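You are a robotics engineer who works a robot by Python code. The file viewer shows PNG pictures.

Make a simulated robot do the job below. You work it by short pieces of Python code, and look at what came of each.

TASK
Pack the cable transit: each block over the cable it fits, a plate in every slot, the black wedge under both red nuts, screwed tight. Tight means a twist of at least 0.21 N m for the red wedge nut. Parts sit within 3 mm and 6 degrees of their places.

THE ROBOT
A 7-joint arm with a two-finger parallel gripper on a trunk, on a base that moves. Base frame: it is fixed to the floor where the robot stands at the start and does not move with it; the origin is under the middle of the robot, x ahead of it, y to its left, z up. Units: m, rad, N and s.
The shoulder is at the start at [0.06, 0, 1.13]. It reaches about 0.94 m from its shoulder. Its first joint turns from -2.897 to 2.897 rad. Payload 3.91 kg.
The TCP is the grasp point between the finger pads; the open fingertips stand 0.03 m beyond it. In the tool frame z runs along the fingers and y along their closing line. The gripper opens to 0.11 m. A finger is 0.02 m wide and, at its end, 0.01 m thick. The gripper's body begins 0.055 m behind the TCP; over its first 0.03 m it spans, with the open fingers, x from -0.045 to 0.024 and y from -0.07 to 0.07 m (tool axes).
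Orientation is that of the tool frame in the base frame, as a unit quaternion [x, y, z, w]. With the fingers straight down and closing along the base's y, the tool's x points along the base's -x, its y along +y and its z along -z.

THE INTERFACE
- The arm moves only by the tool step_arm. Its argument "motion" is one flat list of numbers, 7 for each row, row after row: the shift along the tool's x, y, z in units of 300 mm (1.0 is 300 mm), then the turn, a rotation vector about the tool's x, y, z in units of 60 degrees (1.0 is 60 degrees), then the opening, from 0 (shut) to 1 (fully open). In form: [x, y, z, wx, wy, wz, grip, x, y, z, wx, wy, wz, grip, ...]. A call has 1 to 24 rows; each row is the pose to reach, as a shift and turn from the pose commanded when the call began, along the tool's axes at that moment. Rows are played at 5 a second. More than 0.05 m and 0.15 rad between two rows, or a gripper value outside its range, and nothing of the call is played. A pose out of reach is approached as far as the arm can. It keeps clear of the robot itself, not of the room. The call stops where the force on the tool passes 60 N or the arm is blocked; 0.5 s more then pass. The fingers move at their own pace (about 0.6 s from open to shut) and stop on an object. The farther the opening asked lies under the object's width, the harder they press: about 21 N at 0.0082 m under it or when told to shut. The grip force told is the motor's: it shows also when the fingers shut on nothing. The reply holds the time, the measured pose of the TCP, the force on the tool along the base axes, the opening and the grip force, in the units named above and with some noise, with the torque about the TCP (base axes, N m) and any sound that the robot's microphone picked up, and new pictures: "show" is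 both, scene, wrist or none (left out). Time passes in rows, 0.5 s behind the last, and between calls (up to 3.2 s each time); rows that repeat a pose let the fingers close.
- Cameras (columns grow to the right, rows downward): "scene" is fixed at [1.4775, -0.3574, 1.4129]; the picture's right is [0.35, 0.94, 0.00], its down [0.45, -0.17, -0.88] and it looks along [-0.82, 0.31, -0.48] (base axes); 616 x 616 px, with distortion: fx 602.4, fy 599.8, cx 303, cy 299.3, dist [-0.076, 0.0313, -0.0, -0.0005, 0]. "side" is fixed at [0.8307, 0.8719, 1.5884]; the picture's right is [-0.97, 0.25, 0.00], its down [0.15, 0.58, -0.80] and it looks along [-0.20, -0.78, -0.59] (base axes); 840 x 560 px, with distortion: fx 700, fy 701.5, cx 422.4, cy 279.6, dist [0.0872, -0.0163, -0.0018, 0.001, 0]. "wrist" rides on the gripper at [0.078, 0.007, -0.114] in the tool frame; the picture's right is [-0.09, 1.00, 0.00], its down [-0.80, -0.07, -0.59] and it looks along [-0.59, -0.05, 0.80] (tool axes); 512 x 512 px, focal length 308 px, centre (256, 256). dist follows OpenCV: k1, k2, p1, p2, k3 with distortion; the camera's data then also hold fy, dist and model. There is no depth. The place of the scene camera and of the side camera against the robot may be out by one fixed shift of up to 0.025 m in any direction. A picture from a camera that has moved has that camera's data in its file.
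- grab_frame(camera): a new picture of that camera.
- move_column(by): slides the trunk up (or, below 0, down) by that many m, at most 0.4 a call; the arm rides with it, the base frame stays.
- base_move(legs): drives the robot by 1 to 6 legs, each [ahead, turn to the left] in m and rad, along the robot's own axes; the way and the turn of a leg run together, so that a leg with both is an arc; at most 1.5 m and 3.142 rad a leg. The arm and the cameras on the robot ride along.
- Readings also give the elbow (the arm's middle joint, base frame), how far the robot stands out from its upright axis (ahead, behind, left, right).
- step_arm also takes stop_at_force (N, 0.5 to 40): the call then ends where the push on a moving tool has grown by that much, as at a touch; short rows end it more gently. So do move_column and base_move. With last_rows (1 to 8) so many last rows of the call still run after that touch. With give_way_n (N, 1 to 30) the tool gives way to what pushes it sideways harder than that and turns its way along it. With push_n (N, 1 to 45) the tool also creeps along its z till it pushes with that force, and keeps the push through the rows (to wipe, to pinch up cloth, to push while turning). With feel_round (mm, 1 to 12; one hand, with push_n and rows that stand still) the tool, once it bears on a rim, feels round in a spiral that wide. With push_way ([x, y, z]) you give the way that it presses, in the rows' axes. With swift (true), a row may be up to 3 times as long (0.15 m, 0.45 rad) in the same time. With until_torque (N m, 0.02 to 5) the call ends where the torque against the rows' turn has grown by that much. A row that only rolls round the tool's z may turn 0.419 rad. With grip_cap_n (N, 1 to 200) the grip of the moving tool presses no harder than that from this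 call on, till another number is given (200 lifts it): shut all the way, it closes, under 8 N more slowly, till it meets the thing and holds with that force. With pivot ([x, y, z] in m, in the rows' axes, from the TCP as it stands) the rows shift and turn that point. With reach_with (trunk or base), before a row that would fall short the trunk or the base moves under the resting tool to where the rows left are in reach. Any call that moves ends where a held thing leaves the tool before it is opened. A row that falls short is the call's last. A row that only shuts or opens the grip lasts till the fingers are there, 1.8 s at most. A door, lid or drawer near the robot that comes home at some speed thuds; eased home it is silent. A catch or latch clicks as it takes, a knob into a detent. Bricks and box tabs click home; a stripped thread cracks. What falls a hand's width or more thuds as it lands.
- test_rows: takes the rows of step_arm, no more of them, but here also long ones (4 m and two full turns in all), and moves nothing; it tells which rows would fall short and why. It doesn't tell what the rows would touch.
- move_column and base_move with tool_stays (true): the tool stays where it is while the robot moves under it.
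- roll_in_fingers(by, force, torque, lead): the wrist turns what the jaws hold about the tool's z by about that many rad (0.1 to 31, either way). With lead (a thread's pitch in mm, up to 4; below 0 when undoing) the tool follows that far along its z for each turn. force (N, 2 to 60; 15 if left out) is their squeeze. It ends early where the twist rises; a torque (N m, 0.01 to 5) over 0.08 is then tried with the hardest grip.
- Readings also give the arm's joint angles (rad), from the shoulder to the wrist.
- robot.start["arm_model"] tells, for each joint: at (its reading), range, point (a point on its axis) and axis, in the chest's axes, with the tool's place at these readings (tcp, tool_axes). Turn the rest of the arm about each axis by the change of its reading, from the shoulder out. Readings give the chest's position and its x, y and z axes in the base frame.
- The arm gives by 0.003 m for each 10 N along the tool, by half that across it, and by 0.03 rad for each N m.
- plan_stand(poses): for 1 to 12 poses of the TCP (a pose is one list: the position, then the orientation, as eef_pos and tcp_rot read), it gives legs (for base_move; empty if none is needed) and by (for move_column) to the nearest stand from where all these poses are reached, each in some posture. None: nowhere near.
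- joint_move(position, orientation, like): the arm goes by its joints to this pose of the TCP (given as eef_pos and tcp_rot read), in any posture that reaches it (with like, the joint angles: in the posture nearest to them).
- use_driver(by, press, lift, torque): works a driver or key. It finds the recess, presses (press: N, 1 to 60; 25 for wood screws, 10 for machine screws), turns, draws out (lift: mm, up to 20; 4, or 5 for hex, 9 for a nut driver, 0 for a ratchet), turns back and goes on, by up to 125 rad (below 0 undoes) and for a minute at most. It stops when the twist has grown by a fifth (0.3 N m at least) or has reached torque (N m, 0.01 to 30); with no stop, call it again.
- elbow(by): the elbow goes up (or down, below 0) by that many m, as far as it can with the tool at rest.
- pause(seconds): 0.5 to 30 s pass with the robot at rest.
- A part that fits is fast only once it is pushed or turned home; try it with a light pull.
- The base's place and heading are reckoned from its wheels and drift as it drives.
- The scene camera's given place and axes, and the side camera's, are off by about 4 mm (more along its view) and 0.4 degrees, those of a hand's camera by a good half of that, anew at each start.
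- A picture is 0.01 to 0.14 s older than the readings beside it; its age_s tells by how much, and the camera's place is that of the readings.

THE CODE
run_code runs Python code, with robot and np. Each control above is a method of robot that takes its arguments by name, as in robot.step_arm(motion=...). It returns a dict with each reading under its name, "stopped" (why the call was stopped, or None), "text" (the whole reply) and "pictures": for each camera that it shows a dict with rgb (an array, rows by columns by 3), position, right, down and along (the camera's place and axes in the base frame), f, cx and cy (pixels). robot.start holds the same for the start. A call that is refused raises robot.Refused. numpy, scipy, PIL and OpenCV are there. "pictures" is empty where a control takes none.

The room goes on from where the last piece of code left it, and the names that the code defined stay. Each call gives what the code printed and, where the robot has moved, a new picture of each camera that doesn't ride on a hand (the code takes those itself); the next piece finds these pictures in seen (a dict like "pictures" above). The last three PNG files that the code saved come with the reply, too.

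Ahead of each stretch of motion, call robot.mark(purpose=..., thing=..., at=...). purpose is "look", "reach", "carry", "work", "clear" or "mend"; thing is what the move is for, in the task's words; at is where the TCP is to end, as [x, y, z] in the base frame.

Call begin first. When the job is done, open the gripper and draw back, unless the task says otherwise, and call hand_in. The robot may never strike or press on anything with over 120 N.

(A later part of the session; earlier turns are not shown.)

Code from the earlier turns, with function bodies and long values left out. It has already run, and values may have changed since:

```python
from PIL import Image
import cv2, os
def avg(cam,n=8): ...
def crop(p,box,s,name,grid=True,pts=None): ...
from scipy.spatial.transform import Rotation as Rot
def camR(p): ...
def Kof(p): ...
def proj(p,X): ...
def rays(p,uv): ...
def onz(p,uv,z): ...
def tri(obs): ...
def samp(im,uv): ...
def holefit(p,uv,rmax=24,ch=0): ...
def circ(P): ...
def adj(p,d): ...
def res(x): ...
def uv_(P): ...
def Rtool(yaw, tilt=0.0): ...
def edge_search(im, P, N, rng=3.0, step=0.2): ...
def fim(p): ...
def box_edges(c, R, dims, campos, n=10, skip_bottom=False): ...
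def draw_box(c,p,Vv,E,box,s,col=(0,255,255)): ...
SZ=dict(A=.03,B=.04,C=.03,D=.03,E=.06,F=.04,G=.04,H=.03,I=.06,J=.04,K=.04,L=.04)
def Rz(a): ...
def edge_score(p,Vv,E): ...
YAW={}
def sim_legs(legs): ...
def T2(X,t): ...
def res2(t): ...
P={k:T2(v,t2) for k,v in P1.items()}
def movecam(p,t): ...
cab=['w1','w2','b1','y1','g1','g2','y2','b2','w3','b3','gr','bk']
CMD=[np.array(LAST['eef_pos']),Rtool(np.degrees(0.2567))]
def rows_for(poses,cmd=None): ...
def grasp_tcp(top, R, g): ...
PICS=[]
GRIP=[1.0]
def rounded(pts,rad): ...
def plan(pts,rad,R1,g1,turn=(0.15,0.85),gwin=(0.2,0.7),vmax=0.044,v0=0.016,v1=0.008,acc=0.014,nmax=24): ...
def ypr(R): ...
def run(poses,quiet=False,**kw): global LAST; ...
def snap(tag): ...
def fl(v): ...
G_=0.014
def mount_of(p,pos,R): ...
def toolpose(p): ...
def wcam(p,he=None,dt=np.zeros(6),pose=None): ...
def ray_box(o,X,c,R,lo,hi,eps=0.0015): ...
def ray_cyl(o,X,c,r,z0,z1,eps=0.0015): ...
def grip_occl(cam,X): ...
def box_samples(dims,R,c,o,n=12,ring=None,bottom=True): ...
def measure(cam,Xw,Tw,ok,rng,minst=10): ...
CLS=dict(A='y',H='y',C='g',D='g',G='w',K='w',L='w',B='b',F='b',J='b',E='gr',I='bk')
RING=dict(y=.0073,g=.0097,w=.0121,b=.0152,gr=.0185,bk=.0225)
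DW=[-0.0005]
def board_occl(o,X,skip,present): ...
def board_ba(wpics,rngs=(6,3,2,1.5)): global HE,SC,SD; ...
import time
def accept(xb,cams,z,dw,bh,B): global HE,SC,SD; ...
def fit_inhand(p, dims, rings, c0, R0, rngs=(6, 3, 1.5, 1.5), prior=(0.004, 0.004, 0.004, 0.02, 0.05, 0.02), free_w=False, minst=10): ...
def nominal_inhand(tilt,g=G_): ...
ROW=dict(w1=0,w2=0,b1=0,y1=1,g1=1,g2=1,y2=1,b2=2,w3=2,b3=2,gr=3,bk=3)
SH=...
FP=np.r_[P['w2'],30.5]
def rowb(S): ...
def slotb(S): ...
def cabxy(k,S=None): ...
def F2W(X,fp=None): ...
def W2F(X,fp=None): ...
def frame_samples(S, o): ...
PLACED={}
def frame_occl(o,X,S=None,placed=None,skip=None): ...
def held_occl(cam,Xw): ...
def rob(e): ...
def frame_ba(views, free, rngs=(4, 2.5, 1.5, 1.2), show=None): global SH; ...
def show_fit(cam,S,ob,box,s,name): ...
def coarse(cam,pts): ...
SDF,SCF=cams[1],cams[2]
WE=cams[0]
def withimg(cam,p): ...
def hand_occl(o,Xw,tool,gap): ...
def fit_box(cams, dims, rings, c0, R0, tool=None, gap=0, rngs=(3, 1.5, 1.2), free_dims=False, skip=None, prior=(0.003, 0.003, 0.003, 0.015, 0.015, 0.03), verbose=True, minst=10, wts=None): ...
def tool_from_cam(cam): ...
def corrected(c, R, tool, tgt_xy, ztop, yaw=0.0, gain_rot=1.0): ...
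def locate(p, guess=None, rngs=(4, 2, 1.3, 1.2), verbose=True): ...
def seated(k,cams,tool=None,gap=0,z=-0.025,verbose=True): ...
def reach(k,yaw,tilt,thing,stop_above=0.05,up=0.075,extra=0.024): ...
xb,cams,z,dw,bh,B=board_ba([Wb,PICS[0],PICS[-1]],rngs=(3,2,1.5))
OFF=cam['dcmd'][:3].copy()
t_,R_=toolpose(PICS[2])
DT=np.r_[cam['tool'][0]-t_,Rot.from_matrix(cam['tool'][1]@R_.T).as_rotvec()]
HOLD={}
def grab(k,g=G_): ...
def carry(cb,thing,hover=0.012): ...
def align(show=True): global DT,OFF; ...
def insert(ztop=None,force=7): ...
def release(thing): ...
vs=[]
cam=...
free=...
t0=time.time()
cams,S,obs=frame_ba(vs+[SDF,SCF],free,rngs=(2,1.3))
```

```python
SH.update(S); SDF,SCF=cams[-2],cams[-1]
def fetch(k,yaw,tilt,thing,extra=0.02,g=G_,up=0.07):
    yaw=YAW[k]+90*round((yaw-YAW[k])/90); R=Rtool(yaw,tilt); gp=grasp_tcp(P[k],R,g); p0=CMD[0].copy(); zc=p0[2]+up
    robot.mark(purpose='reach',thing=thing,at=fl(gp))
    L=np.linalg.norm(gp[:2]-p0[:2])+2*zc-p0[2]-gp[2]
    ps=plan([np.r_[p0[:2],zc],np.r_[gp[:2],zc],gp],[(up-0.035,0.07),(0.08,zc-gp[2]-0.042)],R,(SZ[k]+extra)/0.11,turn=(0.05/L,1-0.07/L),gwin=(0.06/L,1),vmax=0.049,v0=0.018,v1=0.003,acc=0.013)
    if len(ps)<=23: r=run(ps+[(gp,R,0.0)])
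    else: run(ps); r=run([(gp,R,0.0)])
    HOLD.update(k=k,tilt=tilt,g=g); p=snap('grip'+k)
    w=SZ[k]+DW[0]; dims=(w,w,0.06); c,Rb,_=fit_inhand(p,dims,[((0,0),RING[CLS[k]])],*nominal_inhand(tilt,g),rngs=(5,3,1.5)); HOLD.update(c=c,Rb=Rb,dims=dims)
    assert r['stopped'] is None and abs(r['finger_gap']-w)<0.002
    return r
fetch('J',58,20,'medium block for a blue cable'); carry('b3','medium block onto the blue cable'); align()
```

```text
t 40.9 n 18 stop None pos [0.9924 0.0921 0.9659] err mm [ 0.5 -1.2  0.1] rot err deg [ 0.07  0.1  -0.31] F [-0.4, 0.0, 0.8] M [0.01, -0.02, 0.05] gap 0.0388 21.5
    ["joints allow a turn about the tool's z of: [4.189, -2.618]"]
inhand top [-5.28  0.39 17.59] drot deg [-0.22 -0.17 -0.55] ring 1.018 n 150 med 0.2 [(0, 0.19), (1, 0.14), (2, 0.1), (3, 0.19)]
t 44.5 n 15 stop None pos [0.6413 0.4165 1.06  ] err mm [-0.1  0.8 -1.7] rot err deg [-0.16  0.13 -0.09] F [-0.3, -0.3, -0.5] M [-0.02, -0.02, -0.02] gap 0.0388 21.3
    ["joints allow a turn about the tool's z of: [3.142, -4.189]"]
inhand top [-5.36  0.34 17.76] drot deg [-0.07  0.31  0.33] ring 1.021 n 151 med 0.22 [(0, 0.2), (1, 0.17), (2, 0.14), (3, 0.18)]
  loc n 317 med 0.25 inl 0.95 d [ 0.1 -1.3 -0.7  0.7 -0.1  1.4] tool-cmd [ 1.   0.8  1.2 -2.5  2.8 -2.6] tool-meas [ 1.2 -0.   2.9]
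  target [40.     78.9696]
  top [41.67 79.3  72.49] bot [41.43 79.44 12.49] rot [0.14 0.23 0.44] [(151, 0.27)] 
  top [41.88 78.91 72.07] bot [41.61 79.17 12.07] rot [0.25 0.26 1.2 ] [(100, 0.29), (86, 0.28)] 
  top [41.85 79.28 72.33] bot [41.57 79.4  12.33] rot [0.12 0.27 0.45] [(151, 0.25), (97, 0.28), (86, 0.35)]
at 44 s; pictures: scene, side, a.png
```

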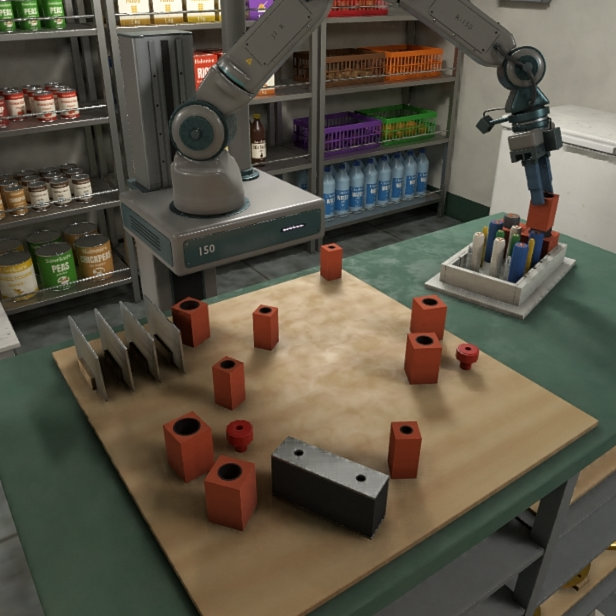

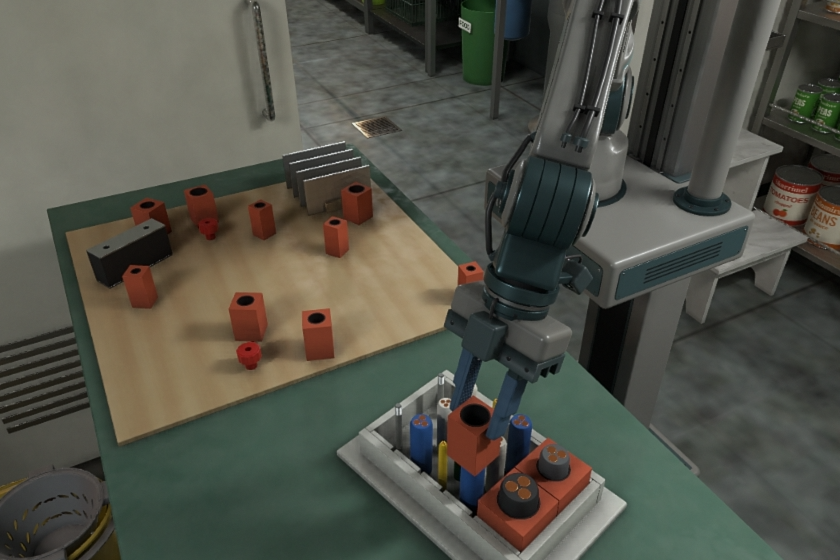

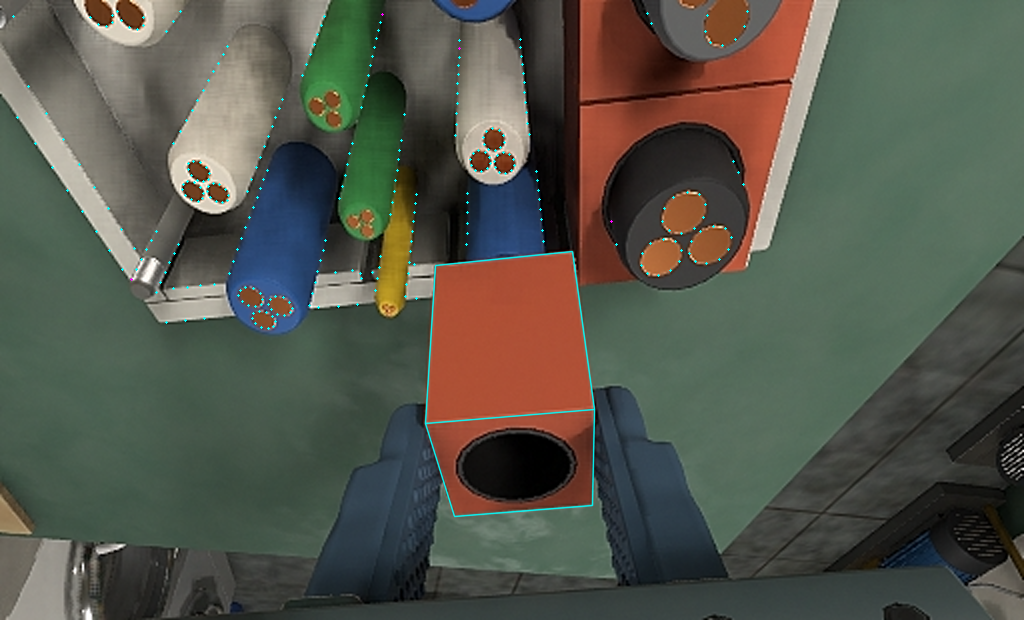

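```python
TYP=np.array([0.0005,0.0005,0.0])
def insert(ztop=None,force=7):
    cb=HOLD['cb']; c,R,tl=HOLD['cw'],HOLD['Rw'],HOLD['tool']
    depth=np.max(W2F(c)[2]-W2F(tl[0]+np.array([[.01,0,.03],[-.01,0,.03]])@tl[1].T)[:,2])
    if ztop is None: ztop=-0.0195+depth
    z0=W2F(c)[2]; pa,Ra=corrected(c,R,tl,cabxy(cb),z0-0.004,gain_rot=0.8); pb,_=corrected(c,R,tl,cabxy(cb),ztop,gain_rot=0.8)
    d=0.5*((tl[0]-CMD[0])-TYP)*[1,1,0]; pa=pa+d; pb=pb+d
    print('  corr',((pa-CMD[0])*1000).round(1),'ztop',round(ztop*1000,1))
    r=run([(pa,Ra,0.0)]+[(pa+(pb-pa)*s,Ra,0.0) for s in np.linspace(0,1,8)[1:]],stop_at_force=force)
    return r['stopped'] is None and np.linalg.norm(r['contact_force'][:2])<5 and r['contact_force'][2]<3
def finish(thing):
    if not insert(): print('NOT FREE'); return False
    c=release(thing); return abs(c[2]+0.0224)<0.0012
ok=finish('medium block on the blue cable'); print(ok)
```

```text
corr [-1.3 -1.  -4. ] ztop -2.9
t 47.9 n 8 stop None pos [0.6407 0.4147 0.9874] err mm [0.5 0.  1. ] rot err deg [0.09 0.21 0.3 ] F [2.1, 1.6, 1.0] M [0.06, -0.06, 0.0] gap 0.0388 20.7
    ["joints allow a turn about the tool's z of: [3.142, -4.363]"]
t 48.6 n 1 stop None pos [0.6397 0.4134 0.9862] err mm [-0.5 -1.3 -0.2] rot err deg [-0.08  0.3  -0.2 ] F [-0.3, 1.2, 0.4] M [-0.01, 0.0, 0.04] gap 0.0428 0.1
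    ['mean force: [0.07, 1.24, 0.26]', "joints allow a turn about the tool's z of: [3.142, -4.363]"]
  loc n 369 med 0.28 inl 0.91 d [-0.6 -0.4 -0.7  0.7  0.1  0.1] tool-cmd [ 0.4 -0.9  1.  -1.5  5.1 -5.4] tool-meas [0.9 0.4 1.2]
  top [ 39.41  78.85 -22.54] bot [ 39.34  78.71 -82.54] rot [-0.14  0.06  0.24] [(87, 0.25), (40, 0.33)] 
True
at 49 s; pictures: scene, side, b.png
```

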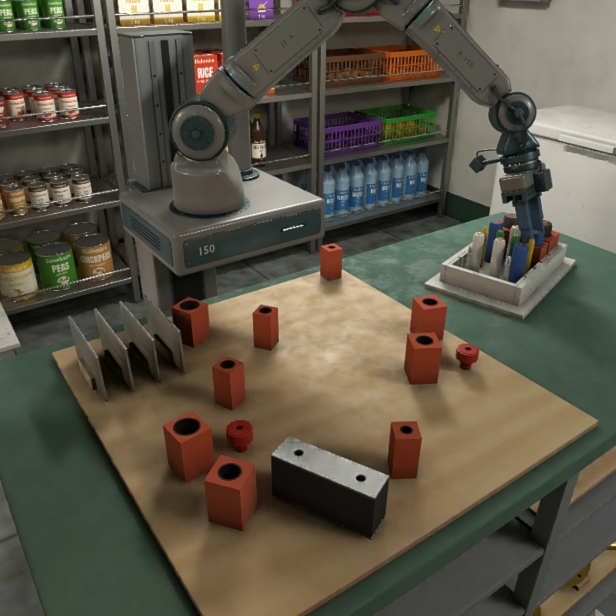

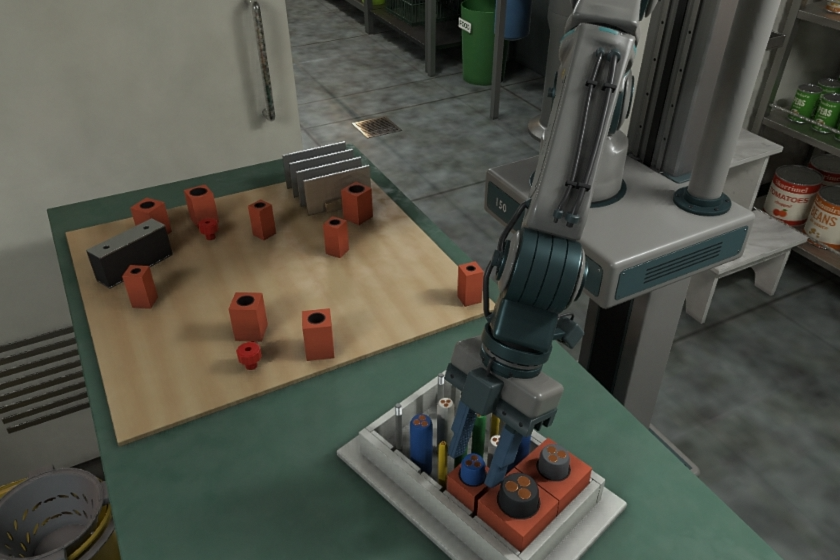

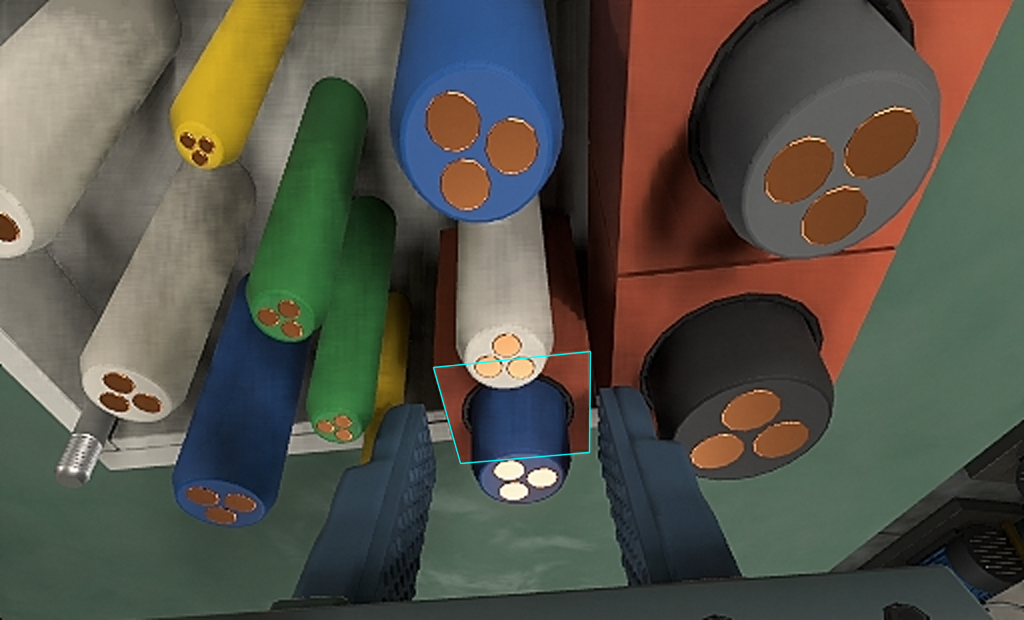

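```python
SEAT={'gr':np.array([-0.03016,0.13324]),'bk':np.array([0.02972,0.13332]),'b3':np.array([0.0394,0.0788])}
CW={k:{0:.04,1:.03,2:.04,3:.06}[ROW[k]] for k in cab}
def aim(cb):
    xy=cabxy(cb).copy(); h=(CW[cb]-0.0012)/2; lo,hi=xy[0]-0.001,xy[0]+0.001
    lo=max(lo,-SH['Ai']/1000+h); hi=min(hi,SH['Ai']/1000-h)
    for k,s in SEAT.items():
        if ROW[k]==ROW[cb] and k!=cb:
            if s[0]<xy[0]: lo=max(lo,s[0]+2*h)
            else: hi=min(hi,s[0]-2*h)
    xy[0]=np.clip((lo+hi)/2,xy[0]-0.0004,xy[0]+0.0004); return xy
def insert(ztop=None,force=7):
    cb=HOLD['cb']; c,R,tl=HOLD['cw'],HOLD['Rw'],HOLD['tool']; xy=aim(cb)
    depth=np.max(W2F(c)[2]-W2F(tl[0]+np.array([[.01,0,.03],[-.01,0,.03]])@tl[1].T)[:,2])
    if ztop is None: ztop=-0.0195+depth
    z0=W2F(c)[2]; pa,Ra=corrected(c,R,tl,xy,z0-0.004,gain_rot=0.7); pb,_=corrected(c,R,tl,xy,ztop,gain_rot=0.7)
    d=0.5*((tl[0]-CMD[0])-TYP)*[1,1,0]; pa=pa+d; pb=pb+d
    print('  aim',(xy*1000).round(2),'corr',((pa-CMD[0])*1000).round(1),'ztop',round(ztop*1000,1))
    r=run([(pa,Ra,0.0)]+[(pa+(pb-pa)*s,Ra,0.0) for s in np.linspace(0,1,8)[1:]],stop_at_force=force)
    return r['stopped'] is None and np.linalg.norm(r['contact_force'][:2])<5 and r['contact_force'][2]<3
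def finish(thing):
    if not insert(): print('NOT FREE'); return False
    c=release(thing); SEAT[HOLD['cb']]=c[:2]; return abs(c[2]+0.0224)<0.0012
TYP=np.array([0.0005,0.0001,0.0])
fetch('L',0,0,'medium block for a white cable'); carry('w3','medium block onto the white cable'); align()
```

```text
t 52.5 n 14 stop None pos [0.7811 0.1149 0.9684] err mm [-0.7 -0.1  0.8] rot err deg [ 0.01  0.11 -0.22] F [-0.8, -0.5, 1.5] M [0.02, 0.01, 0.03] gap 0.0393 21.0
    ["joints allow a turn about the tool's z of: [3.316, -4.363]"]
inhand top [-0.43  0.23 16.39] drot deg [-0.87  0.02  0.02] ring 1.028 n 151 med 0.21 [(0, 0.22), (1, 0.14), (2, 0.13), (3, 0.11)]
t 55.4 n 12 stop None pos [0.6147 0.3989 1.0631] err mm [-0.6 -1.4  0.1] rot err deg [ 0.09 -0.33 -0.06] F [0.9, -0.2, -0.8] M [0.04, -0.02, 0.0] gap 0.0393 21.5
    ["joints allow a turn about the tool's z of: [2.967, -4.014]"]
inhand top [ 0.06  0.31 16.05] drot deg [ 0.03 -0.47 -0.17] ring 1.021 n 148 med 0.22 [(0, 0.23), (1, 0.12), (2, 0.11), (3, 0.38)]
  loc n 450 med 0.2 inl 0.9 d [-1.2 -0.7 -0.1  3.6 -0.8 -1.4] tool-cmd [-0.6 -0.8  1.5  3.6 -3.8 -2.2] tool-meas [0.1 0.6 1.5]
  target [ 0.     78.9696]
  top [-1.8  78.75 73.  ] bot [-0.94 79.67 13.01] rot [ 0.87 -0.82  0.35] [(148, 0.2)] 
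  top [-1.32 78.23 72.38] bot [-0.91 79.5  12.39] rot [ 1.21 -0.4   0.78] [(90, 0.26), (87, 0.21)] 
  top [-1.57 78.7  72.6 ] bot [-0.81 79.61 12.61] rot [ 0.87 -0.73  0.3 ] [(148, 0.22), (88, 0.27), (88, 0.29)]
at 55 s; pictures: scene, side, a.png
```

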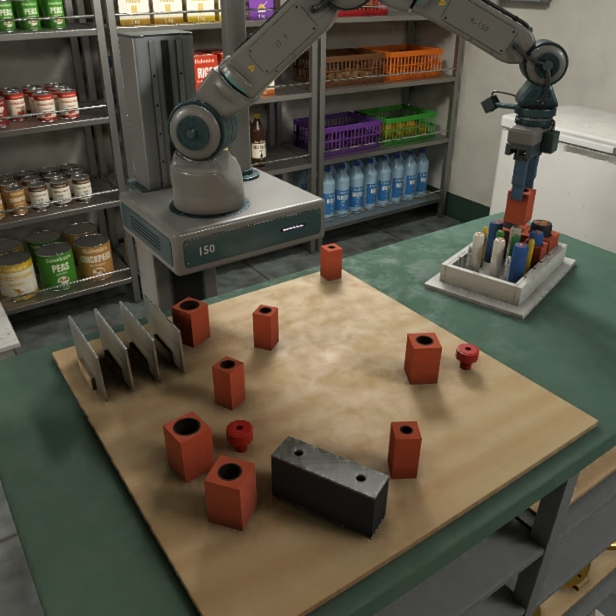

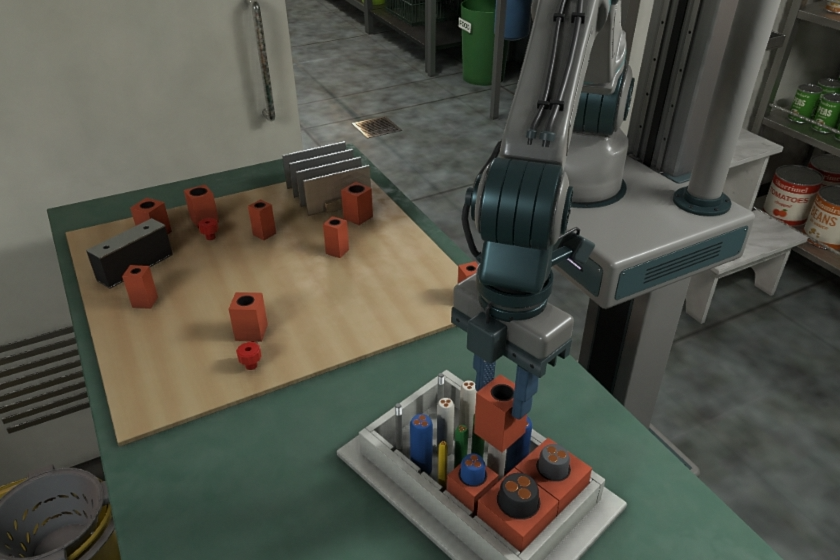

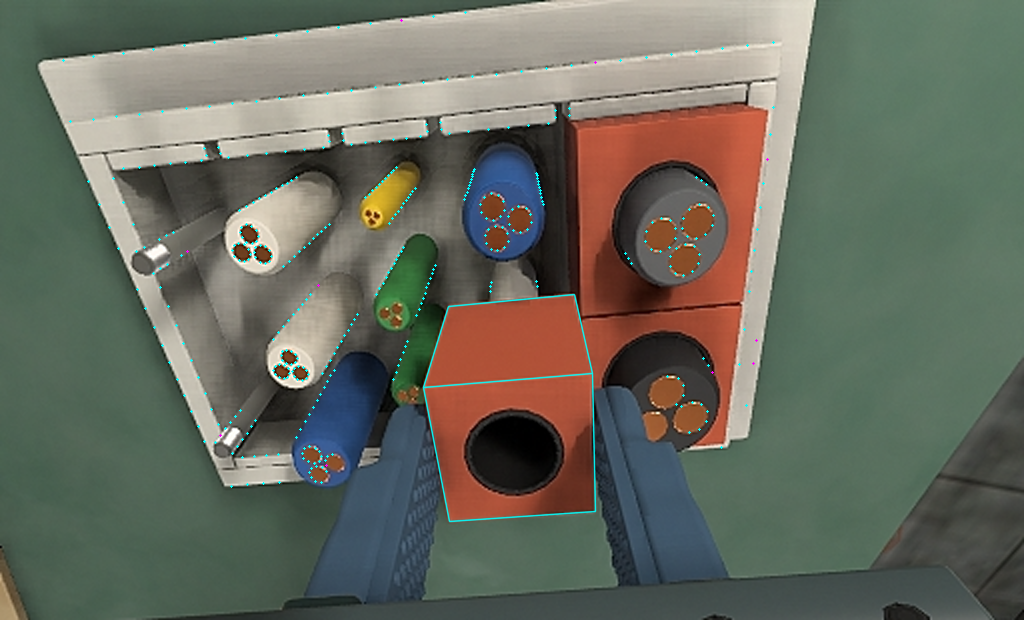

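```python
def corrected(c,R,tool,tgt_xy,ztop,yaw=0.0,gain_rot=1.0,ref=0.045):
    dR=Rot.from_rotvec(gain_rot*Rot.from_matrix(Rz(FP[3]+yaw)@R.T).as_rotvec()); goal=F2W(np.r_[tgt_xy,ztop-ref])
    newt=goal+dR.apply(tool[0]-(c-ref*R[:,2])); return CMD[0]+(newt-tool[0]), dR*CMD[1]
ok=finish('medium block on the white cable'); print(ok)
```

```text
aim [-0.2  78.97] corr [ 0.5  0.5 -4. ] ztop -5.9
t 59.0 n 8 stop None pos [0.6154 0.4002 0.9844] err mm [-0.4 -0.6 -0.2] rot err deg [-0.08 -0.01  0.15] F [0.6, -0.6, -0.3] M [0.01, 0.0, 0.02] gap 0.0393 21.2
    ["joints allow a turn about the tool's z of: [3.142, -4.014]"]
t 59.8 n 1 stop None pos [0.6169 0.4007 0.9841] err mm [ 1.1 -0.1 -0.5] rot err deg [-0.08 -0.01  0.15] F [-0.4, -0.3, -0.8] M [-0.01, -0.02, 0.01] gap 0.0428 0.0
    ['mean force: [-0.23, 1.0, -0.3]', "joints allow a turn about the tool's z of: [3.142, -4.014]"]
  loc n 424 med 0.27 inl 0.95 d [-0.9  0.2 -1.2  3.1 -1.7 -0.9] tool-cmd [-0.3 -0.5  0.9 -0.6 -0.3  1.3] tool-meas [-1.3 -0.4  1.4]
  top [ -0.74  79.22 -22.02] bot [ -0.58  78.99 -82.02] rot [-0.21 -0.15  0.05] [(85, 0.22), (19, 0.79)] 
True
at 60 s; pictures: scene, side, b.png
```

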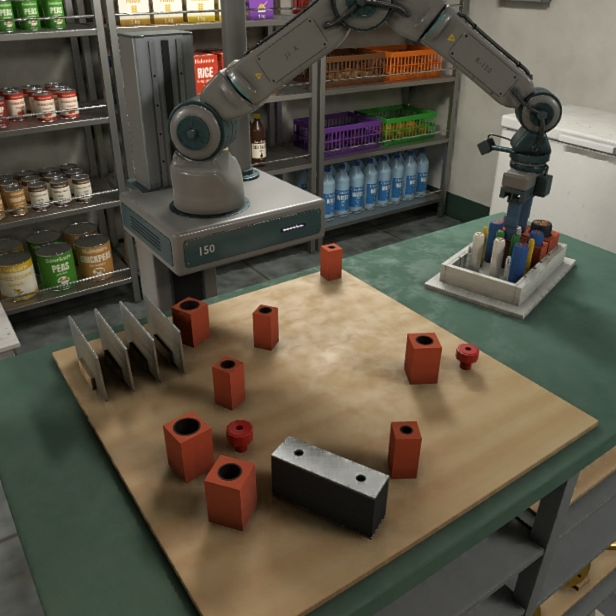

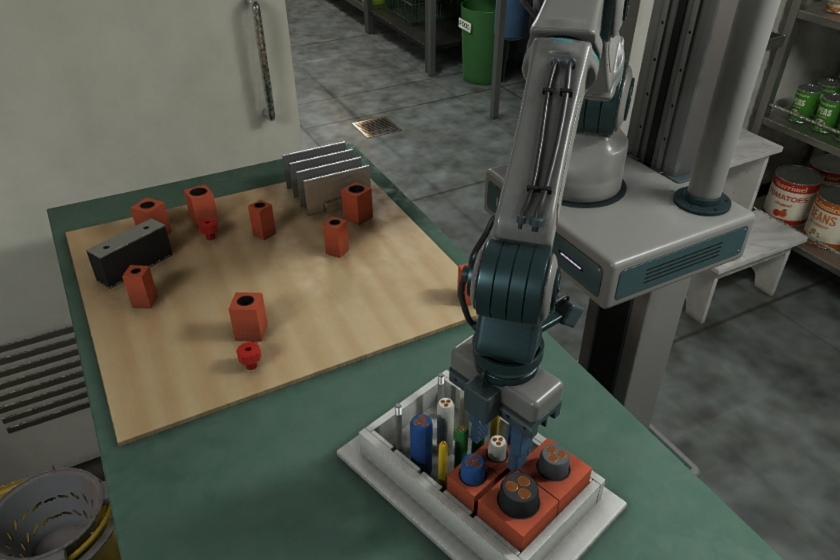

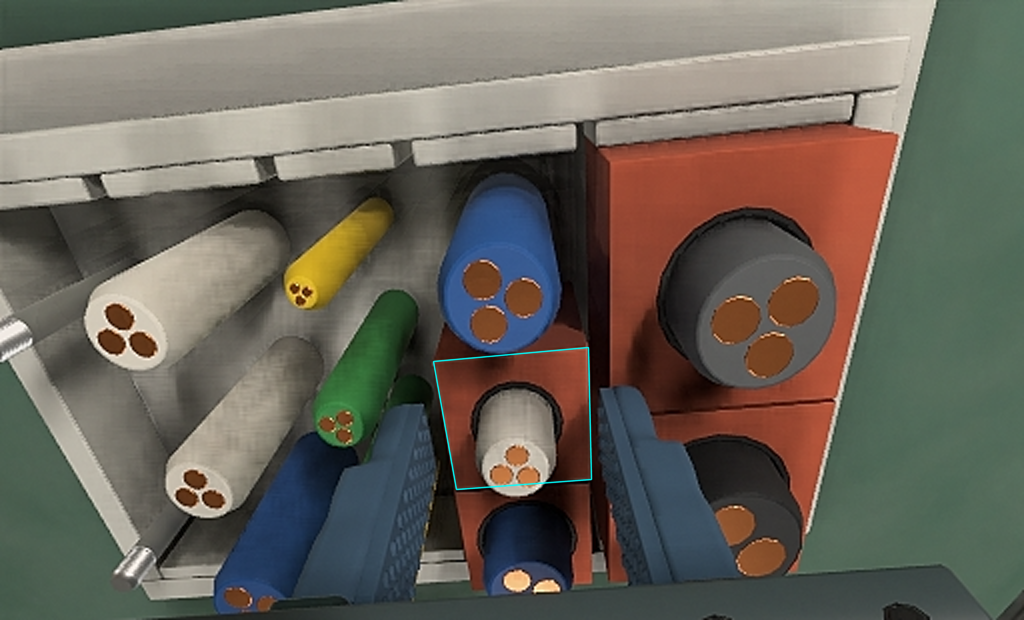

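```python
TYP=np.array([0.0002,-0.0001,0.0])
fetch('B',37,0,'medium block for a blue cable',extra=0.012); carry('b2','medium block onto the blue cable'); align()
```

```text
t 64.4 n 20 stop None pos [ 0.6662 -0.2311  0.9694] err mm [-0.1 -1.   1.8] rot err deg [0.33 0.11 0.03] F [-0.8, -0.6, 1.6] M [-0.01, 0.01, 0.03] gap 0.039 20.8
    ["joints allow a turn about the tool's z of: [5.061, -3.142]"]
inhand top [-0.78  0.47 17.25] drot deg [ 1.   -0.21 -0.49] ring 1.011 n 150 med 0.27 [(0, 0.22), (1, 0.16), (2, 0.1), (3, 0.29)]
t 68.5 n 18 stop None pos [0.5812 0.3803 1.0627] err mm [ 0.1  0.2 -0.9] rot err deg [-0.22 -0.06 -0.17] F [0.2, -0.3, -0.8] M [0.01, 0.0, 0.02] gap 0.039 20.9
    ["joints allow a turn about the tool's z of: [3.142, -4.189]"]
inhand top [-0.66  0.56 17.04] drot deg [-0.03  0.01 -0.11] ring 1.009 n 151 med 0.22 [(0, 0.24), (1, 0.12), (2, 0.1), (3, 0.34)]
  loc n 351 med 0.21 inl 0.92 d [-1.8 -0.2 -1.4  2.  -0.6  1.6] tool-cmd [ 0.1  0.5  0.8 -0.9 -1.3 -5.8] tool-meas [0.  0.3 1.7]
  target [-40.      78.9696]
  top [-39.66  79.62  71.82] bot [-39.35  78.52  11.83] rot [-1.05 -0.29  0.57] [(151, 0.22)] 
  top [-39.22  79.12  71.37] bot [-39.17  78.17  11.38] rot [-0.91 -0.04  1.03] [(91, 0.23), (86, 0.3)] 
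  top [-39.46  79.57  71.51] bot [-39.25  78.44  11.52] rot [-1.08 -0.2   0.43] [(151, 0.2), (88, 0.42), (86, 0.38)]
at 68 s; pictures: scene, side, a.png
```

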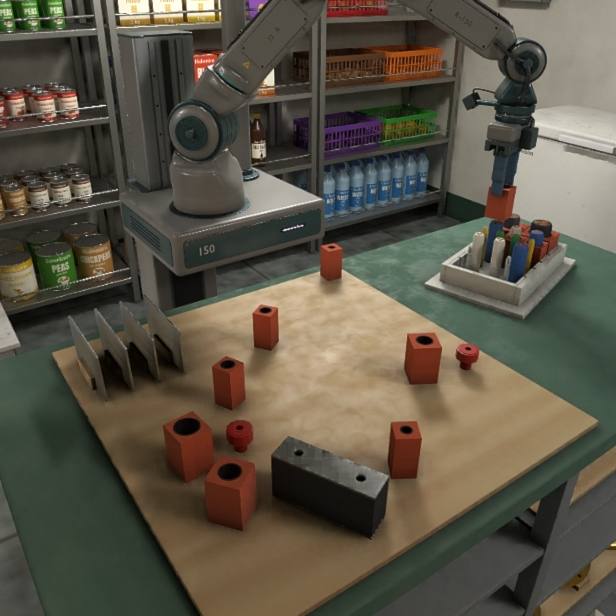

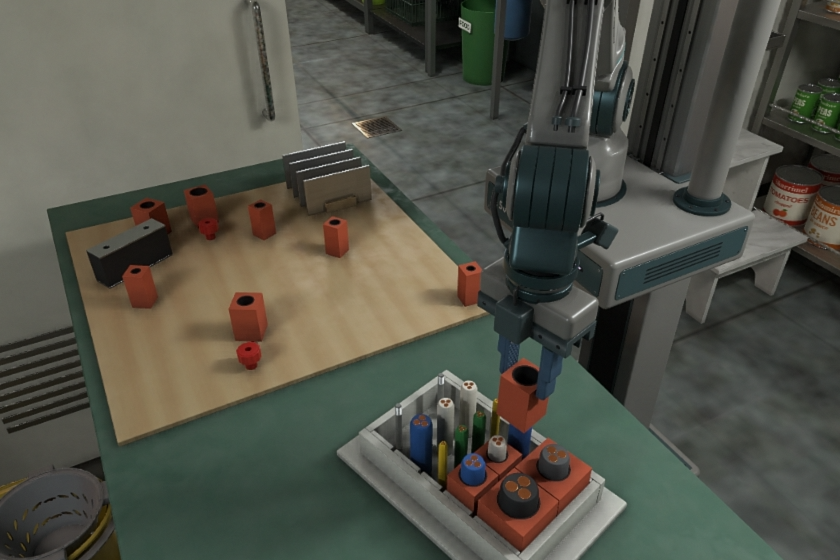

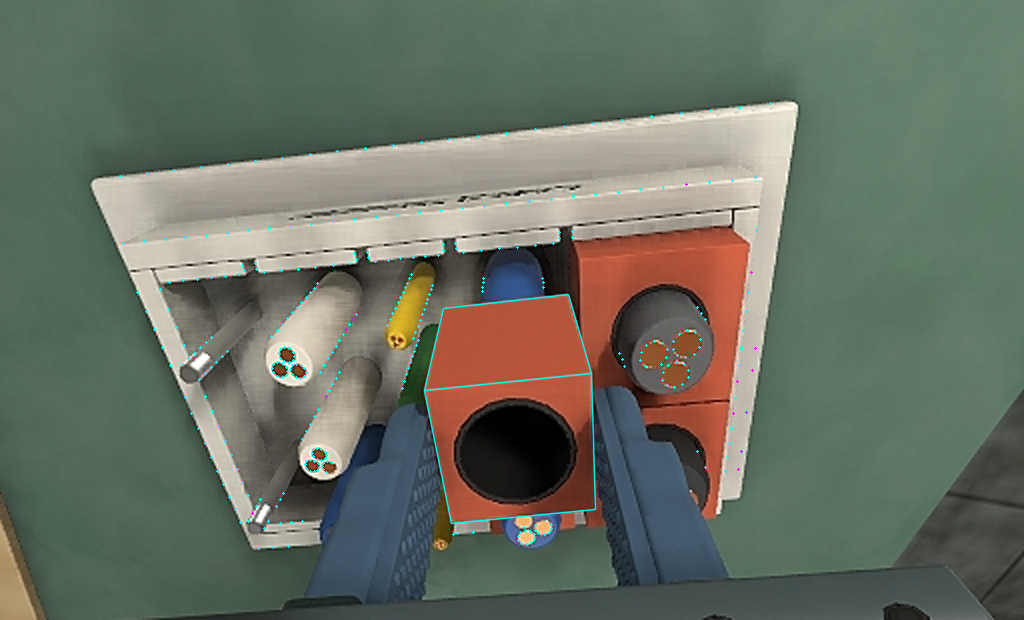

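```python
ok=finish('medium block on the blue cable'); print(ok)
```

```text
aim [-40.27  78.97] corr [-0.5 -0.6 -4. ] ztop -6.8
t 72.0 n 8 stop None pos [0.5809 0.3789 0.9862] err mm [ 0.2 -0.6  0.9] rot err deg [ 0.13 -0.07  0.1 ] F [0.7, 3.7, 1.5] M [0.15, -0.04, 0.02] gap 0.039 20.8
    ["joints allow a turn about the tool's z of: [3.142, -4.189]"]
t 72.8 n 1 stop None pos [0.5813 0.3773 0.9851] err mm [ 0.6 -2.2 -0.2] rot err deg [ 0.02 -0.1   0.1 ] F [-0.5, 0.5, -0.2] M [0.03, -0.02, -0.02] gap 0.0428 0.0
    ['mean force: [0.39, 1.42, -0.14]', "joints allow a turn about the tool's z of: [3.142, -4.189]"]
  loc n 270 med 0.25 inl 0.95 d [-1.1 -0.7 -1.2  0.9 -0.7  0.5] tool-cmd [-0.2 -1.3  0.7  2.  -1.4 -0.8] tool-meas [-0.8  0.9  0.9]
  top [-40.07  78.54 -22.63] bot [-40.21  78.46 -82.63] rot [-0.08  0.14  0.09] [(81, 0.29), (21, 0.31)] 
True
at 73 s; pictures: scene, side, b.png
```

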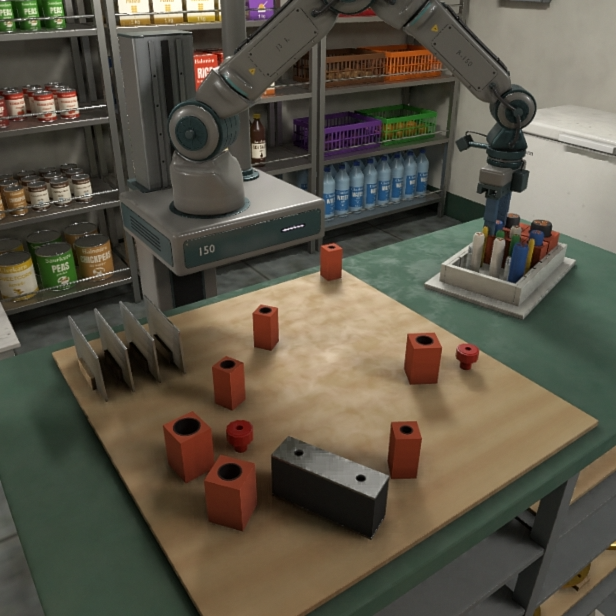

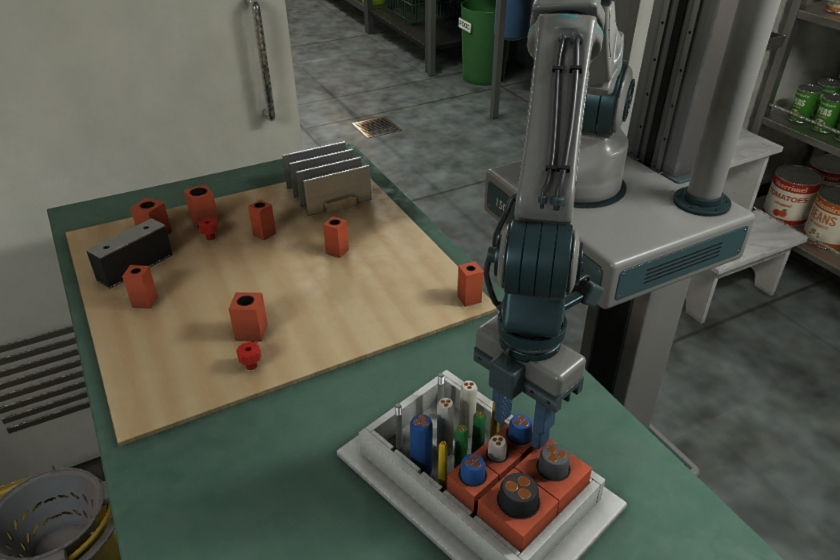

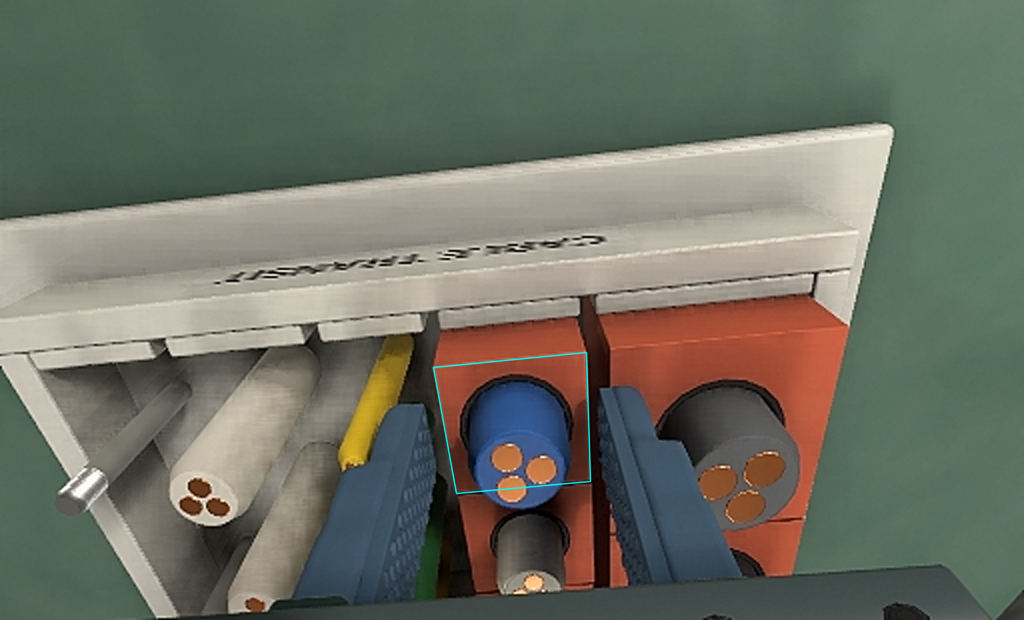

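```python
def release(thing):
    k,cb=HOLD['k'],HOLD['cb']
    robot.mark(purpose='clear',thing=thing,at=fl(CMD[0]+[0,0,0.06]))
    r=run([(CMD[0],CMD[1],(SZ[k]+0.0023)/0.11)]); PLACED[cb]=k
    p=snap('rel'+k); cam=locate(p); p['loc']=cam; p['placed']=dict(PLACED); c,R,obs=seated(cb,[cam],cam['tool'],p['gap'],z=-0.0224)
    im=cv2.resize(p['rgb'][:310],None,fx=2,fy=2,interpolation=cv2.INTER_CUBIC).copy(); w=SZ[k]+DW[0]
    Vv,E=box_edges(c,R,(w,w,.06),cam['position']); draw_box(im,cam,Vv,[e for e in E if max(e)<4],np.zeros(2),2); Image.fromarray(im).save('b.png')
    return W2F(c)
fetch('H',-18,15,'small block for a yellow cable'); carry('y2','small block onto the yellow cable'); align()
```

```text
t 77.4 n 20 stop None pos [ 1.0198 -0.0598  0.9657] err mm [-0.8 -0.6 -0.9] rot err deg [0.11 0.2  0.01] F [0.2, 0.3, 0.7] M [0.02, -0.03, 0.03] gap 0.0287 21.0
    ["joints allow a turn about the tool's z of: [2.967, -3.84]"]
inhand top [-3.96  0.11 16.31] drot deg [-1.68 -0.3   0.78] ring 1.015 n 131 med 0.2 [(0, 0.3), (1, 0.15), (2, 0.17), (3, 0.07)]
t 81.2 n 17 stop None pos [0.6666 0.3844 1.0599] err mm [-1.3 -1.  -1.4] rot err deg [ 0.08 -0.11 -0.04] F [-0.8, 0.4, -0.6] M [0.01, 0.02, 0.04] gap 0.0284 21.3
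    ["joints allow a turn about the tool's z of: [3.316, -4.014]"]
inhand top [-4.27  0.09 16.76] drot deg [0.   0.34 0.21] ring 1.033 n 131 med 0.24 [(0, 0.28), (1, 0.16), (2, 0.28), (3, 0.11)]
  loc n 310 med 0.27 inl 0.95 d [-0.9  0.4 -0.5  1.   0.9 -0.6] tool-cmd [ 0.1 -1.   0.8  1.1 -2.9 -2.7] tool-meas [1.4 0.1 2.2]
  target [45.     39.4848]
  top [44.77 38.51 71.68] bot [45.07 40.44 11.71] rot [ 1.84 -0.28 -0.35] [(130, 0.35)] 
  top [44.81 38.16 71.03] bot [45.38 40.46 11.07] rot [ 2.2  -0.55  0.23] [(93, 0.27), (72, 0.2)] 
  top [45.   38.5  71.42] bot [45.27 40.46 11.46] rot [ 1.87 -0.25 -0.25] [(130, 0.35), (94, 0.22), (72, 0.33)]
at 81 s; pictures: scene, side, a.png
```

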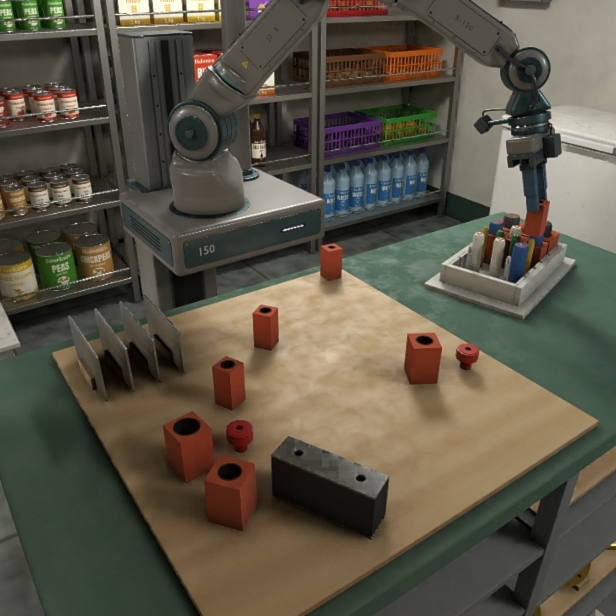

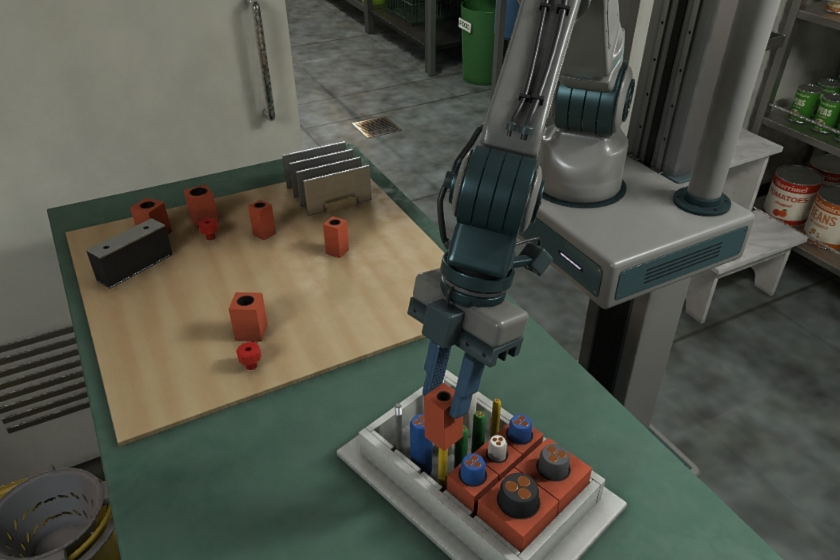

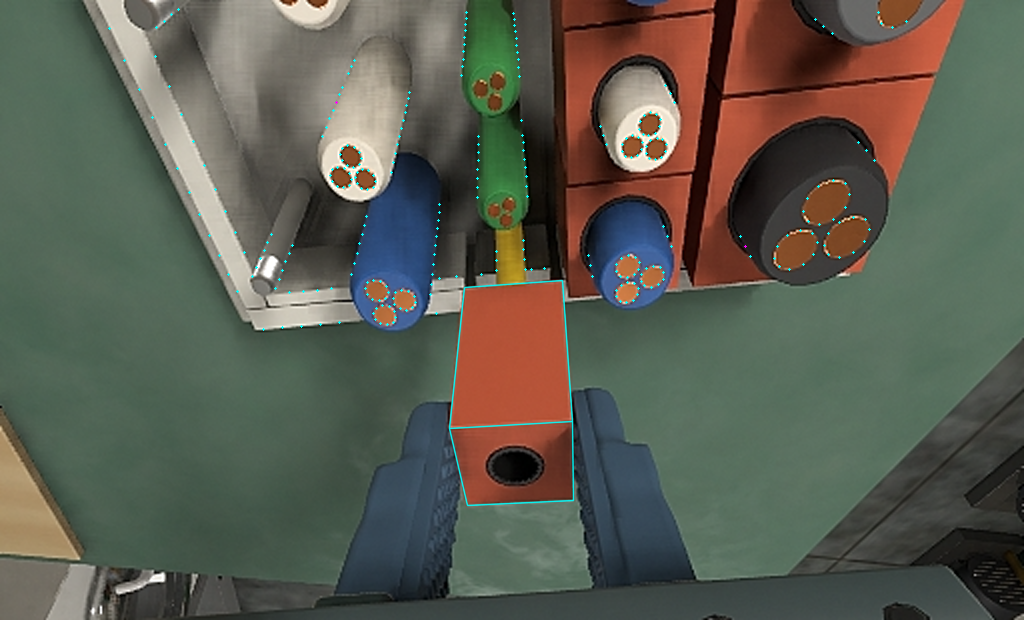

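```python
def insert(ztop=None,force=7,gain=0.85):
    cb=HOLD['cb']; c,R,tl=HOLD['cw'],HOLD['Rw'],HOLD['tool']; xy=aim(cb)
    depth=np.max(W2F(c)[2]-W2F(tl[0]+np.array([[.01,0,.03],[-.01,0,.03]])@tl[1].T)[:,2])
    if ztop is None: ztop=-0.0195+depth
    z0=W2F(c)[2]; pa,Ra=corrected(c,R,tl,xy,z0-0.004,gain_rot=gain,ref=0.035); pb,_=corrected(c,R,tl,xy,ztop,gain_rot=gain,ref=0.035)
    d=0.4*((tl[0]-CMD[0])-TYP)*[1,1,0]; pa=pa+d; pb=pb+d
    print('  aim',(xy*1000).round(2),'corr',((pa-CMD[0])*1000).round(1),'ztop',round(ztop*1000,1))
    r=run([(pa,Ra,0.0)]+[(pa+(pb-pa)*s,Ra,0.0) for s in np.linspace(0,1,8)[1:]],stop_at_force=force)
    return r['stopped'] is None and np.linalg.norm(r['contact_force'][:2])<5 and r['contact_force'][2]<3
TYP=np.array([0.0001,-0.0006,0.0])
ok=finish('small block on the yellow cable'); print(ok)
```

```text
aim [45.   39.48] corr [-0.6  0.9 -4. ] ztop -3.1
t 84.6 n 8 stop None pos [0.667  0.3856 0.987 ] err mm [-0.3 -0.8  0.2] rot err deg [ 0.17 -0.13 -0.19] F [1.0, 1.3, 0.2] M [0.04, -0.06, 0.01] gap 0.0284 20.9
    ["joints allow a turn about the tool's z of: [3.316, -4.189]"]
t 85.2 n 1 stop None pos [0.6669 0.3858 0.9869] err mm [-0.4 -0.6  0.1] rot err deg [ 0.17 -0.13 -0.19] F [-0.1, -0.1, 0.8] M [-0.04, -0.01, -0.01] gap 0.032 0.0
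    ['mean force: [0.42, 0.08, 0.62]', "joints allow a turn about the tool's z of: [3.316, -4.189]"]
  loc n 311 med 0.34 inl 0.88 d [ 0.2 -1.6  0.1  1.7 -0.9  0.4] tool-cmd [-0.2 -0.8  1.4  1.1 -1.8 -5.6] tool-meas [ 0.2 -0.2  1.3]
  top [ 43.51  39.59 -21.41] bot [ 43.49  39.61 -81.41] rot [0.02 0.02 0.41] [(73, 0.18)] 
True
at 85 s; pictures: scene, side, b.png
```

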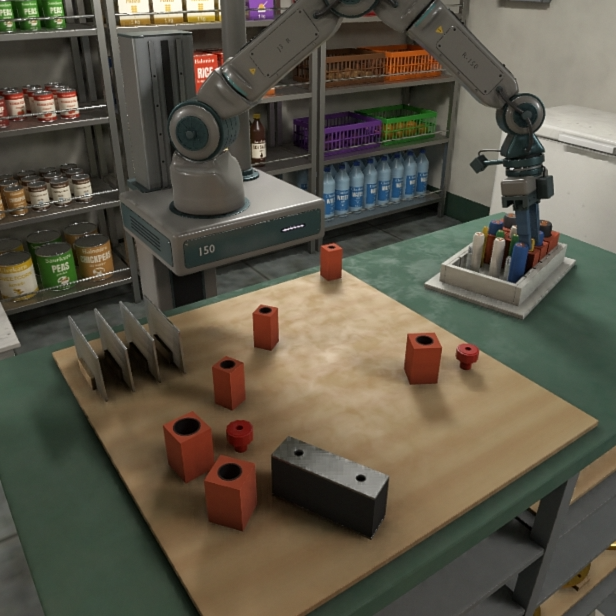

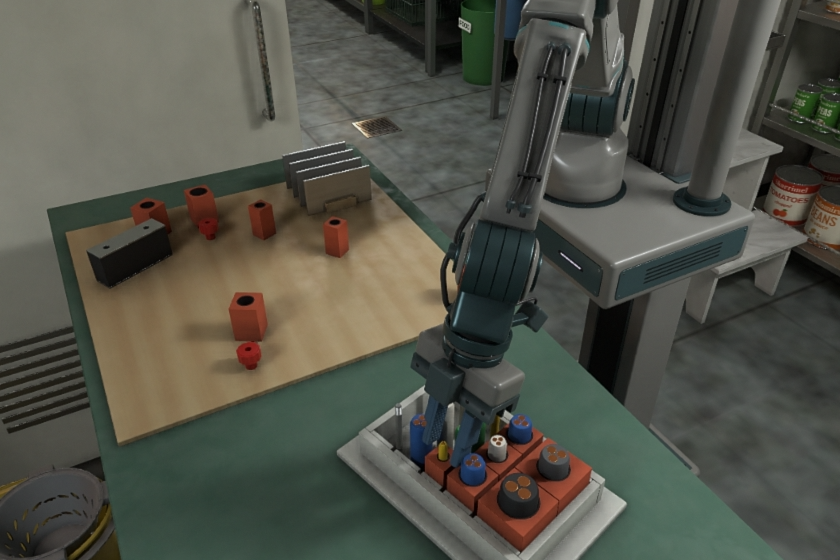

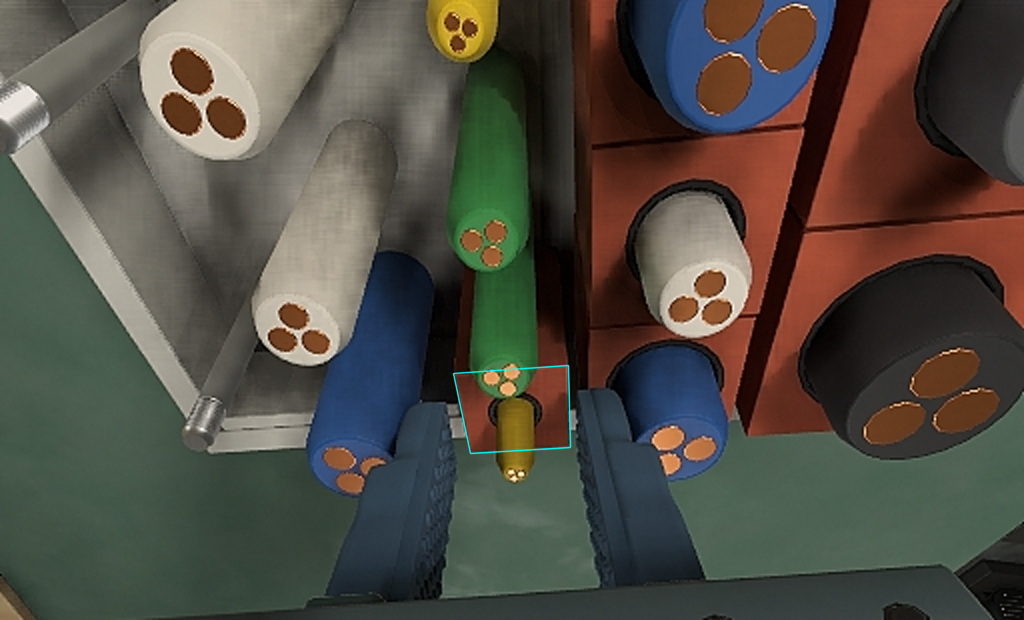

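```python
def finish(thing):
    if not insert(): print('NOT FREE'); return False
    c=release(thing); o=W2F(PICS[-1]['loc']['position']); cc=o+(c-o)*(-0.0224-o[2])/(c[2]-o[2]); SEAT[HOLD['cb']]=cc[:2]; print('  seat',(cc*1000).round(2)); return abs(c[2]+0.0224)<0.0015
SEAT['y2']=np.array([0.0446,0.0396])
fetch('D',37,0,'small block for a green cable',extra=0.016); carry('g2','small block onto the green cable'); align()
```

```text
t 89.8 n 20 stop None pos [ 0.8372 -0.2157  0.9686] err mm [-0.2 -1.6  1. ] rot err deg [-0.04  0.11  0.01] F [0.4, 0.2, 0.3] M [0.03, 0.0, 0.0] gap 0.0286 21.4
    ["joints allow a turn about the tool's z of: [4.538, -2.967]"]
inhand top [-1.14  0.37 16.8 ] drot deg [ 0.3  -0.36  0.14] ring 1.022 n 131 med 0.25 [(0, 0.28), (1, 0.17), (2, 0.1), (3, 0.2)]
t 93.9 n 18 stop None pos [0.6482 0.3744 1.0626] err mm [ 0.1  0.3 -0.8] rot err deg [ 0.02  0.36 -0.06] F [0.1, 0.2, -1.1] M [-0.01, 0.0, -0.03] gap 0.0286 21.1
    ["joints allow a turn about the tool's z of: [3.142, -4.014]"]
inhand top [-1.45  0.37 17.18] drot deg [-0.12  0.35 -0.2 ] ring 1.026 n 131 med 0.23 [(0, 0.31), (1, 0.13), (2, 0.1), (3, 0.15)]
  loc n 431 med 0.27 inl 0.96 d [-1.8 -1.6  0.4  1.1 -1.9 -1.3] tool-cmd [-0.3 -0.3  1.5 -0.4  5.5 -4.4] tool-meas [-0.4 -0.6  2.4]
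  target [15.     39.4848]
  top [14.54 39.9  72.66] bot [14.63 39.85 12.66] rot [-0.05 -0.09  0.27] [(129, 0.21)] 
  top [15.   39.17 71.77] bot [14.7  39.64 11.77] rot [0.45 0.28 0.7 ] [(79, 0.2), (72, 0.22)] 
  top [14.91 39.84 72.11] bot [14.8  39.78 12.11] rot [-0.06  0.1   0.1 ] [(131, 0.23), (79, 0.3), (71, 0.2)]
at 94 s; pictures: scene, side, a.png
```

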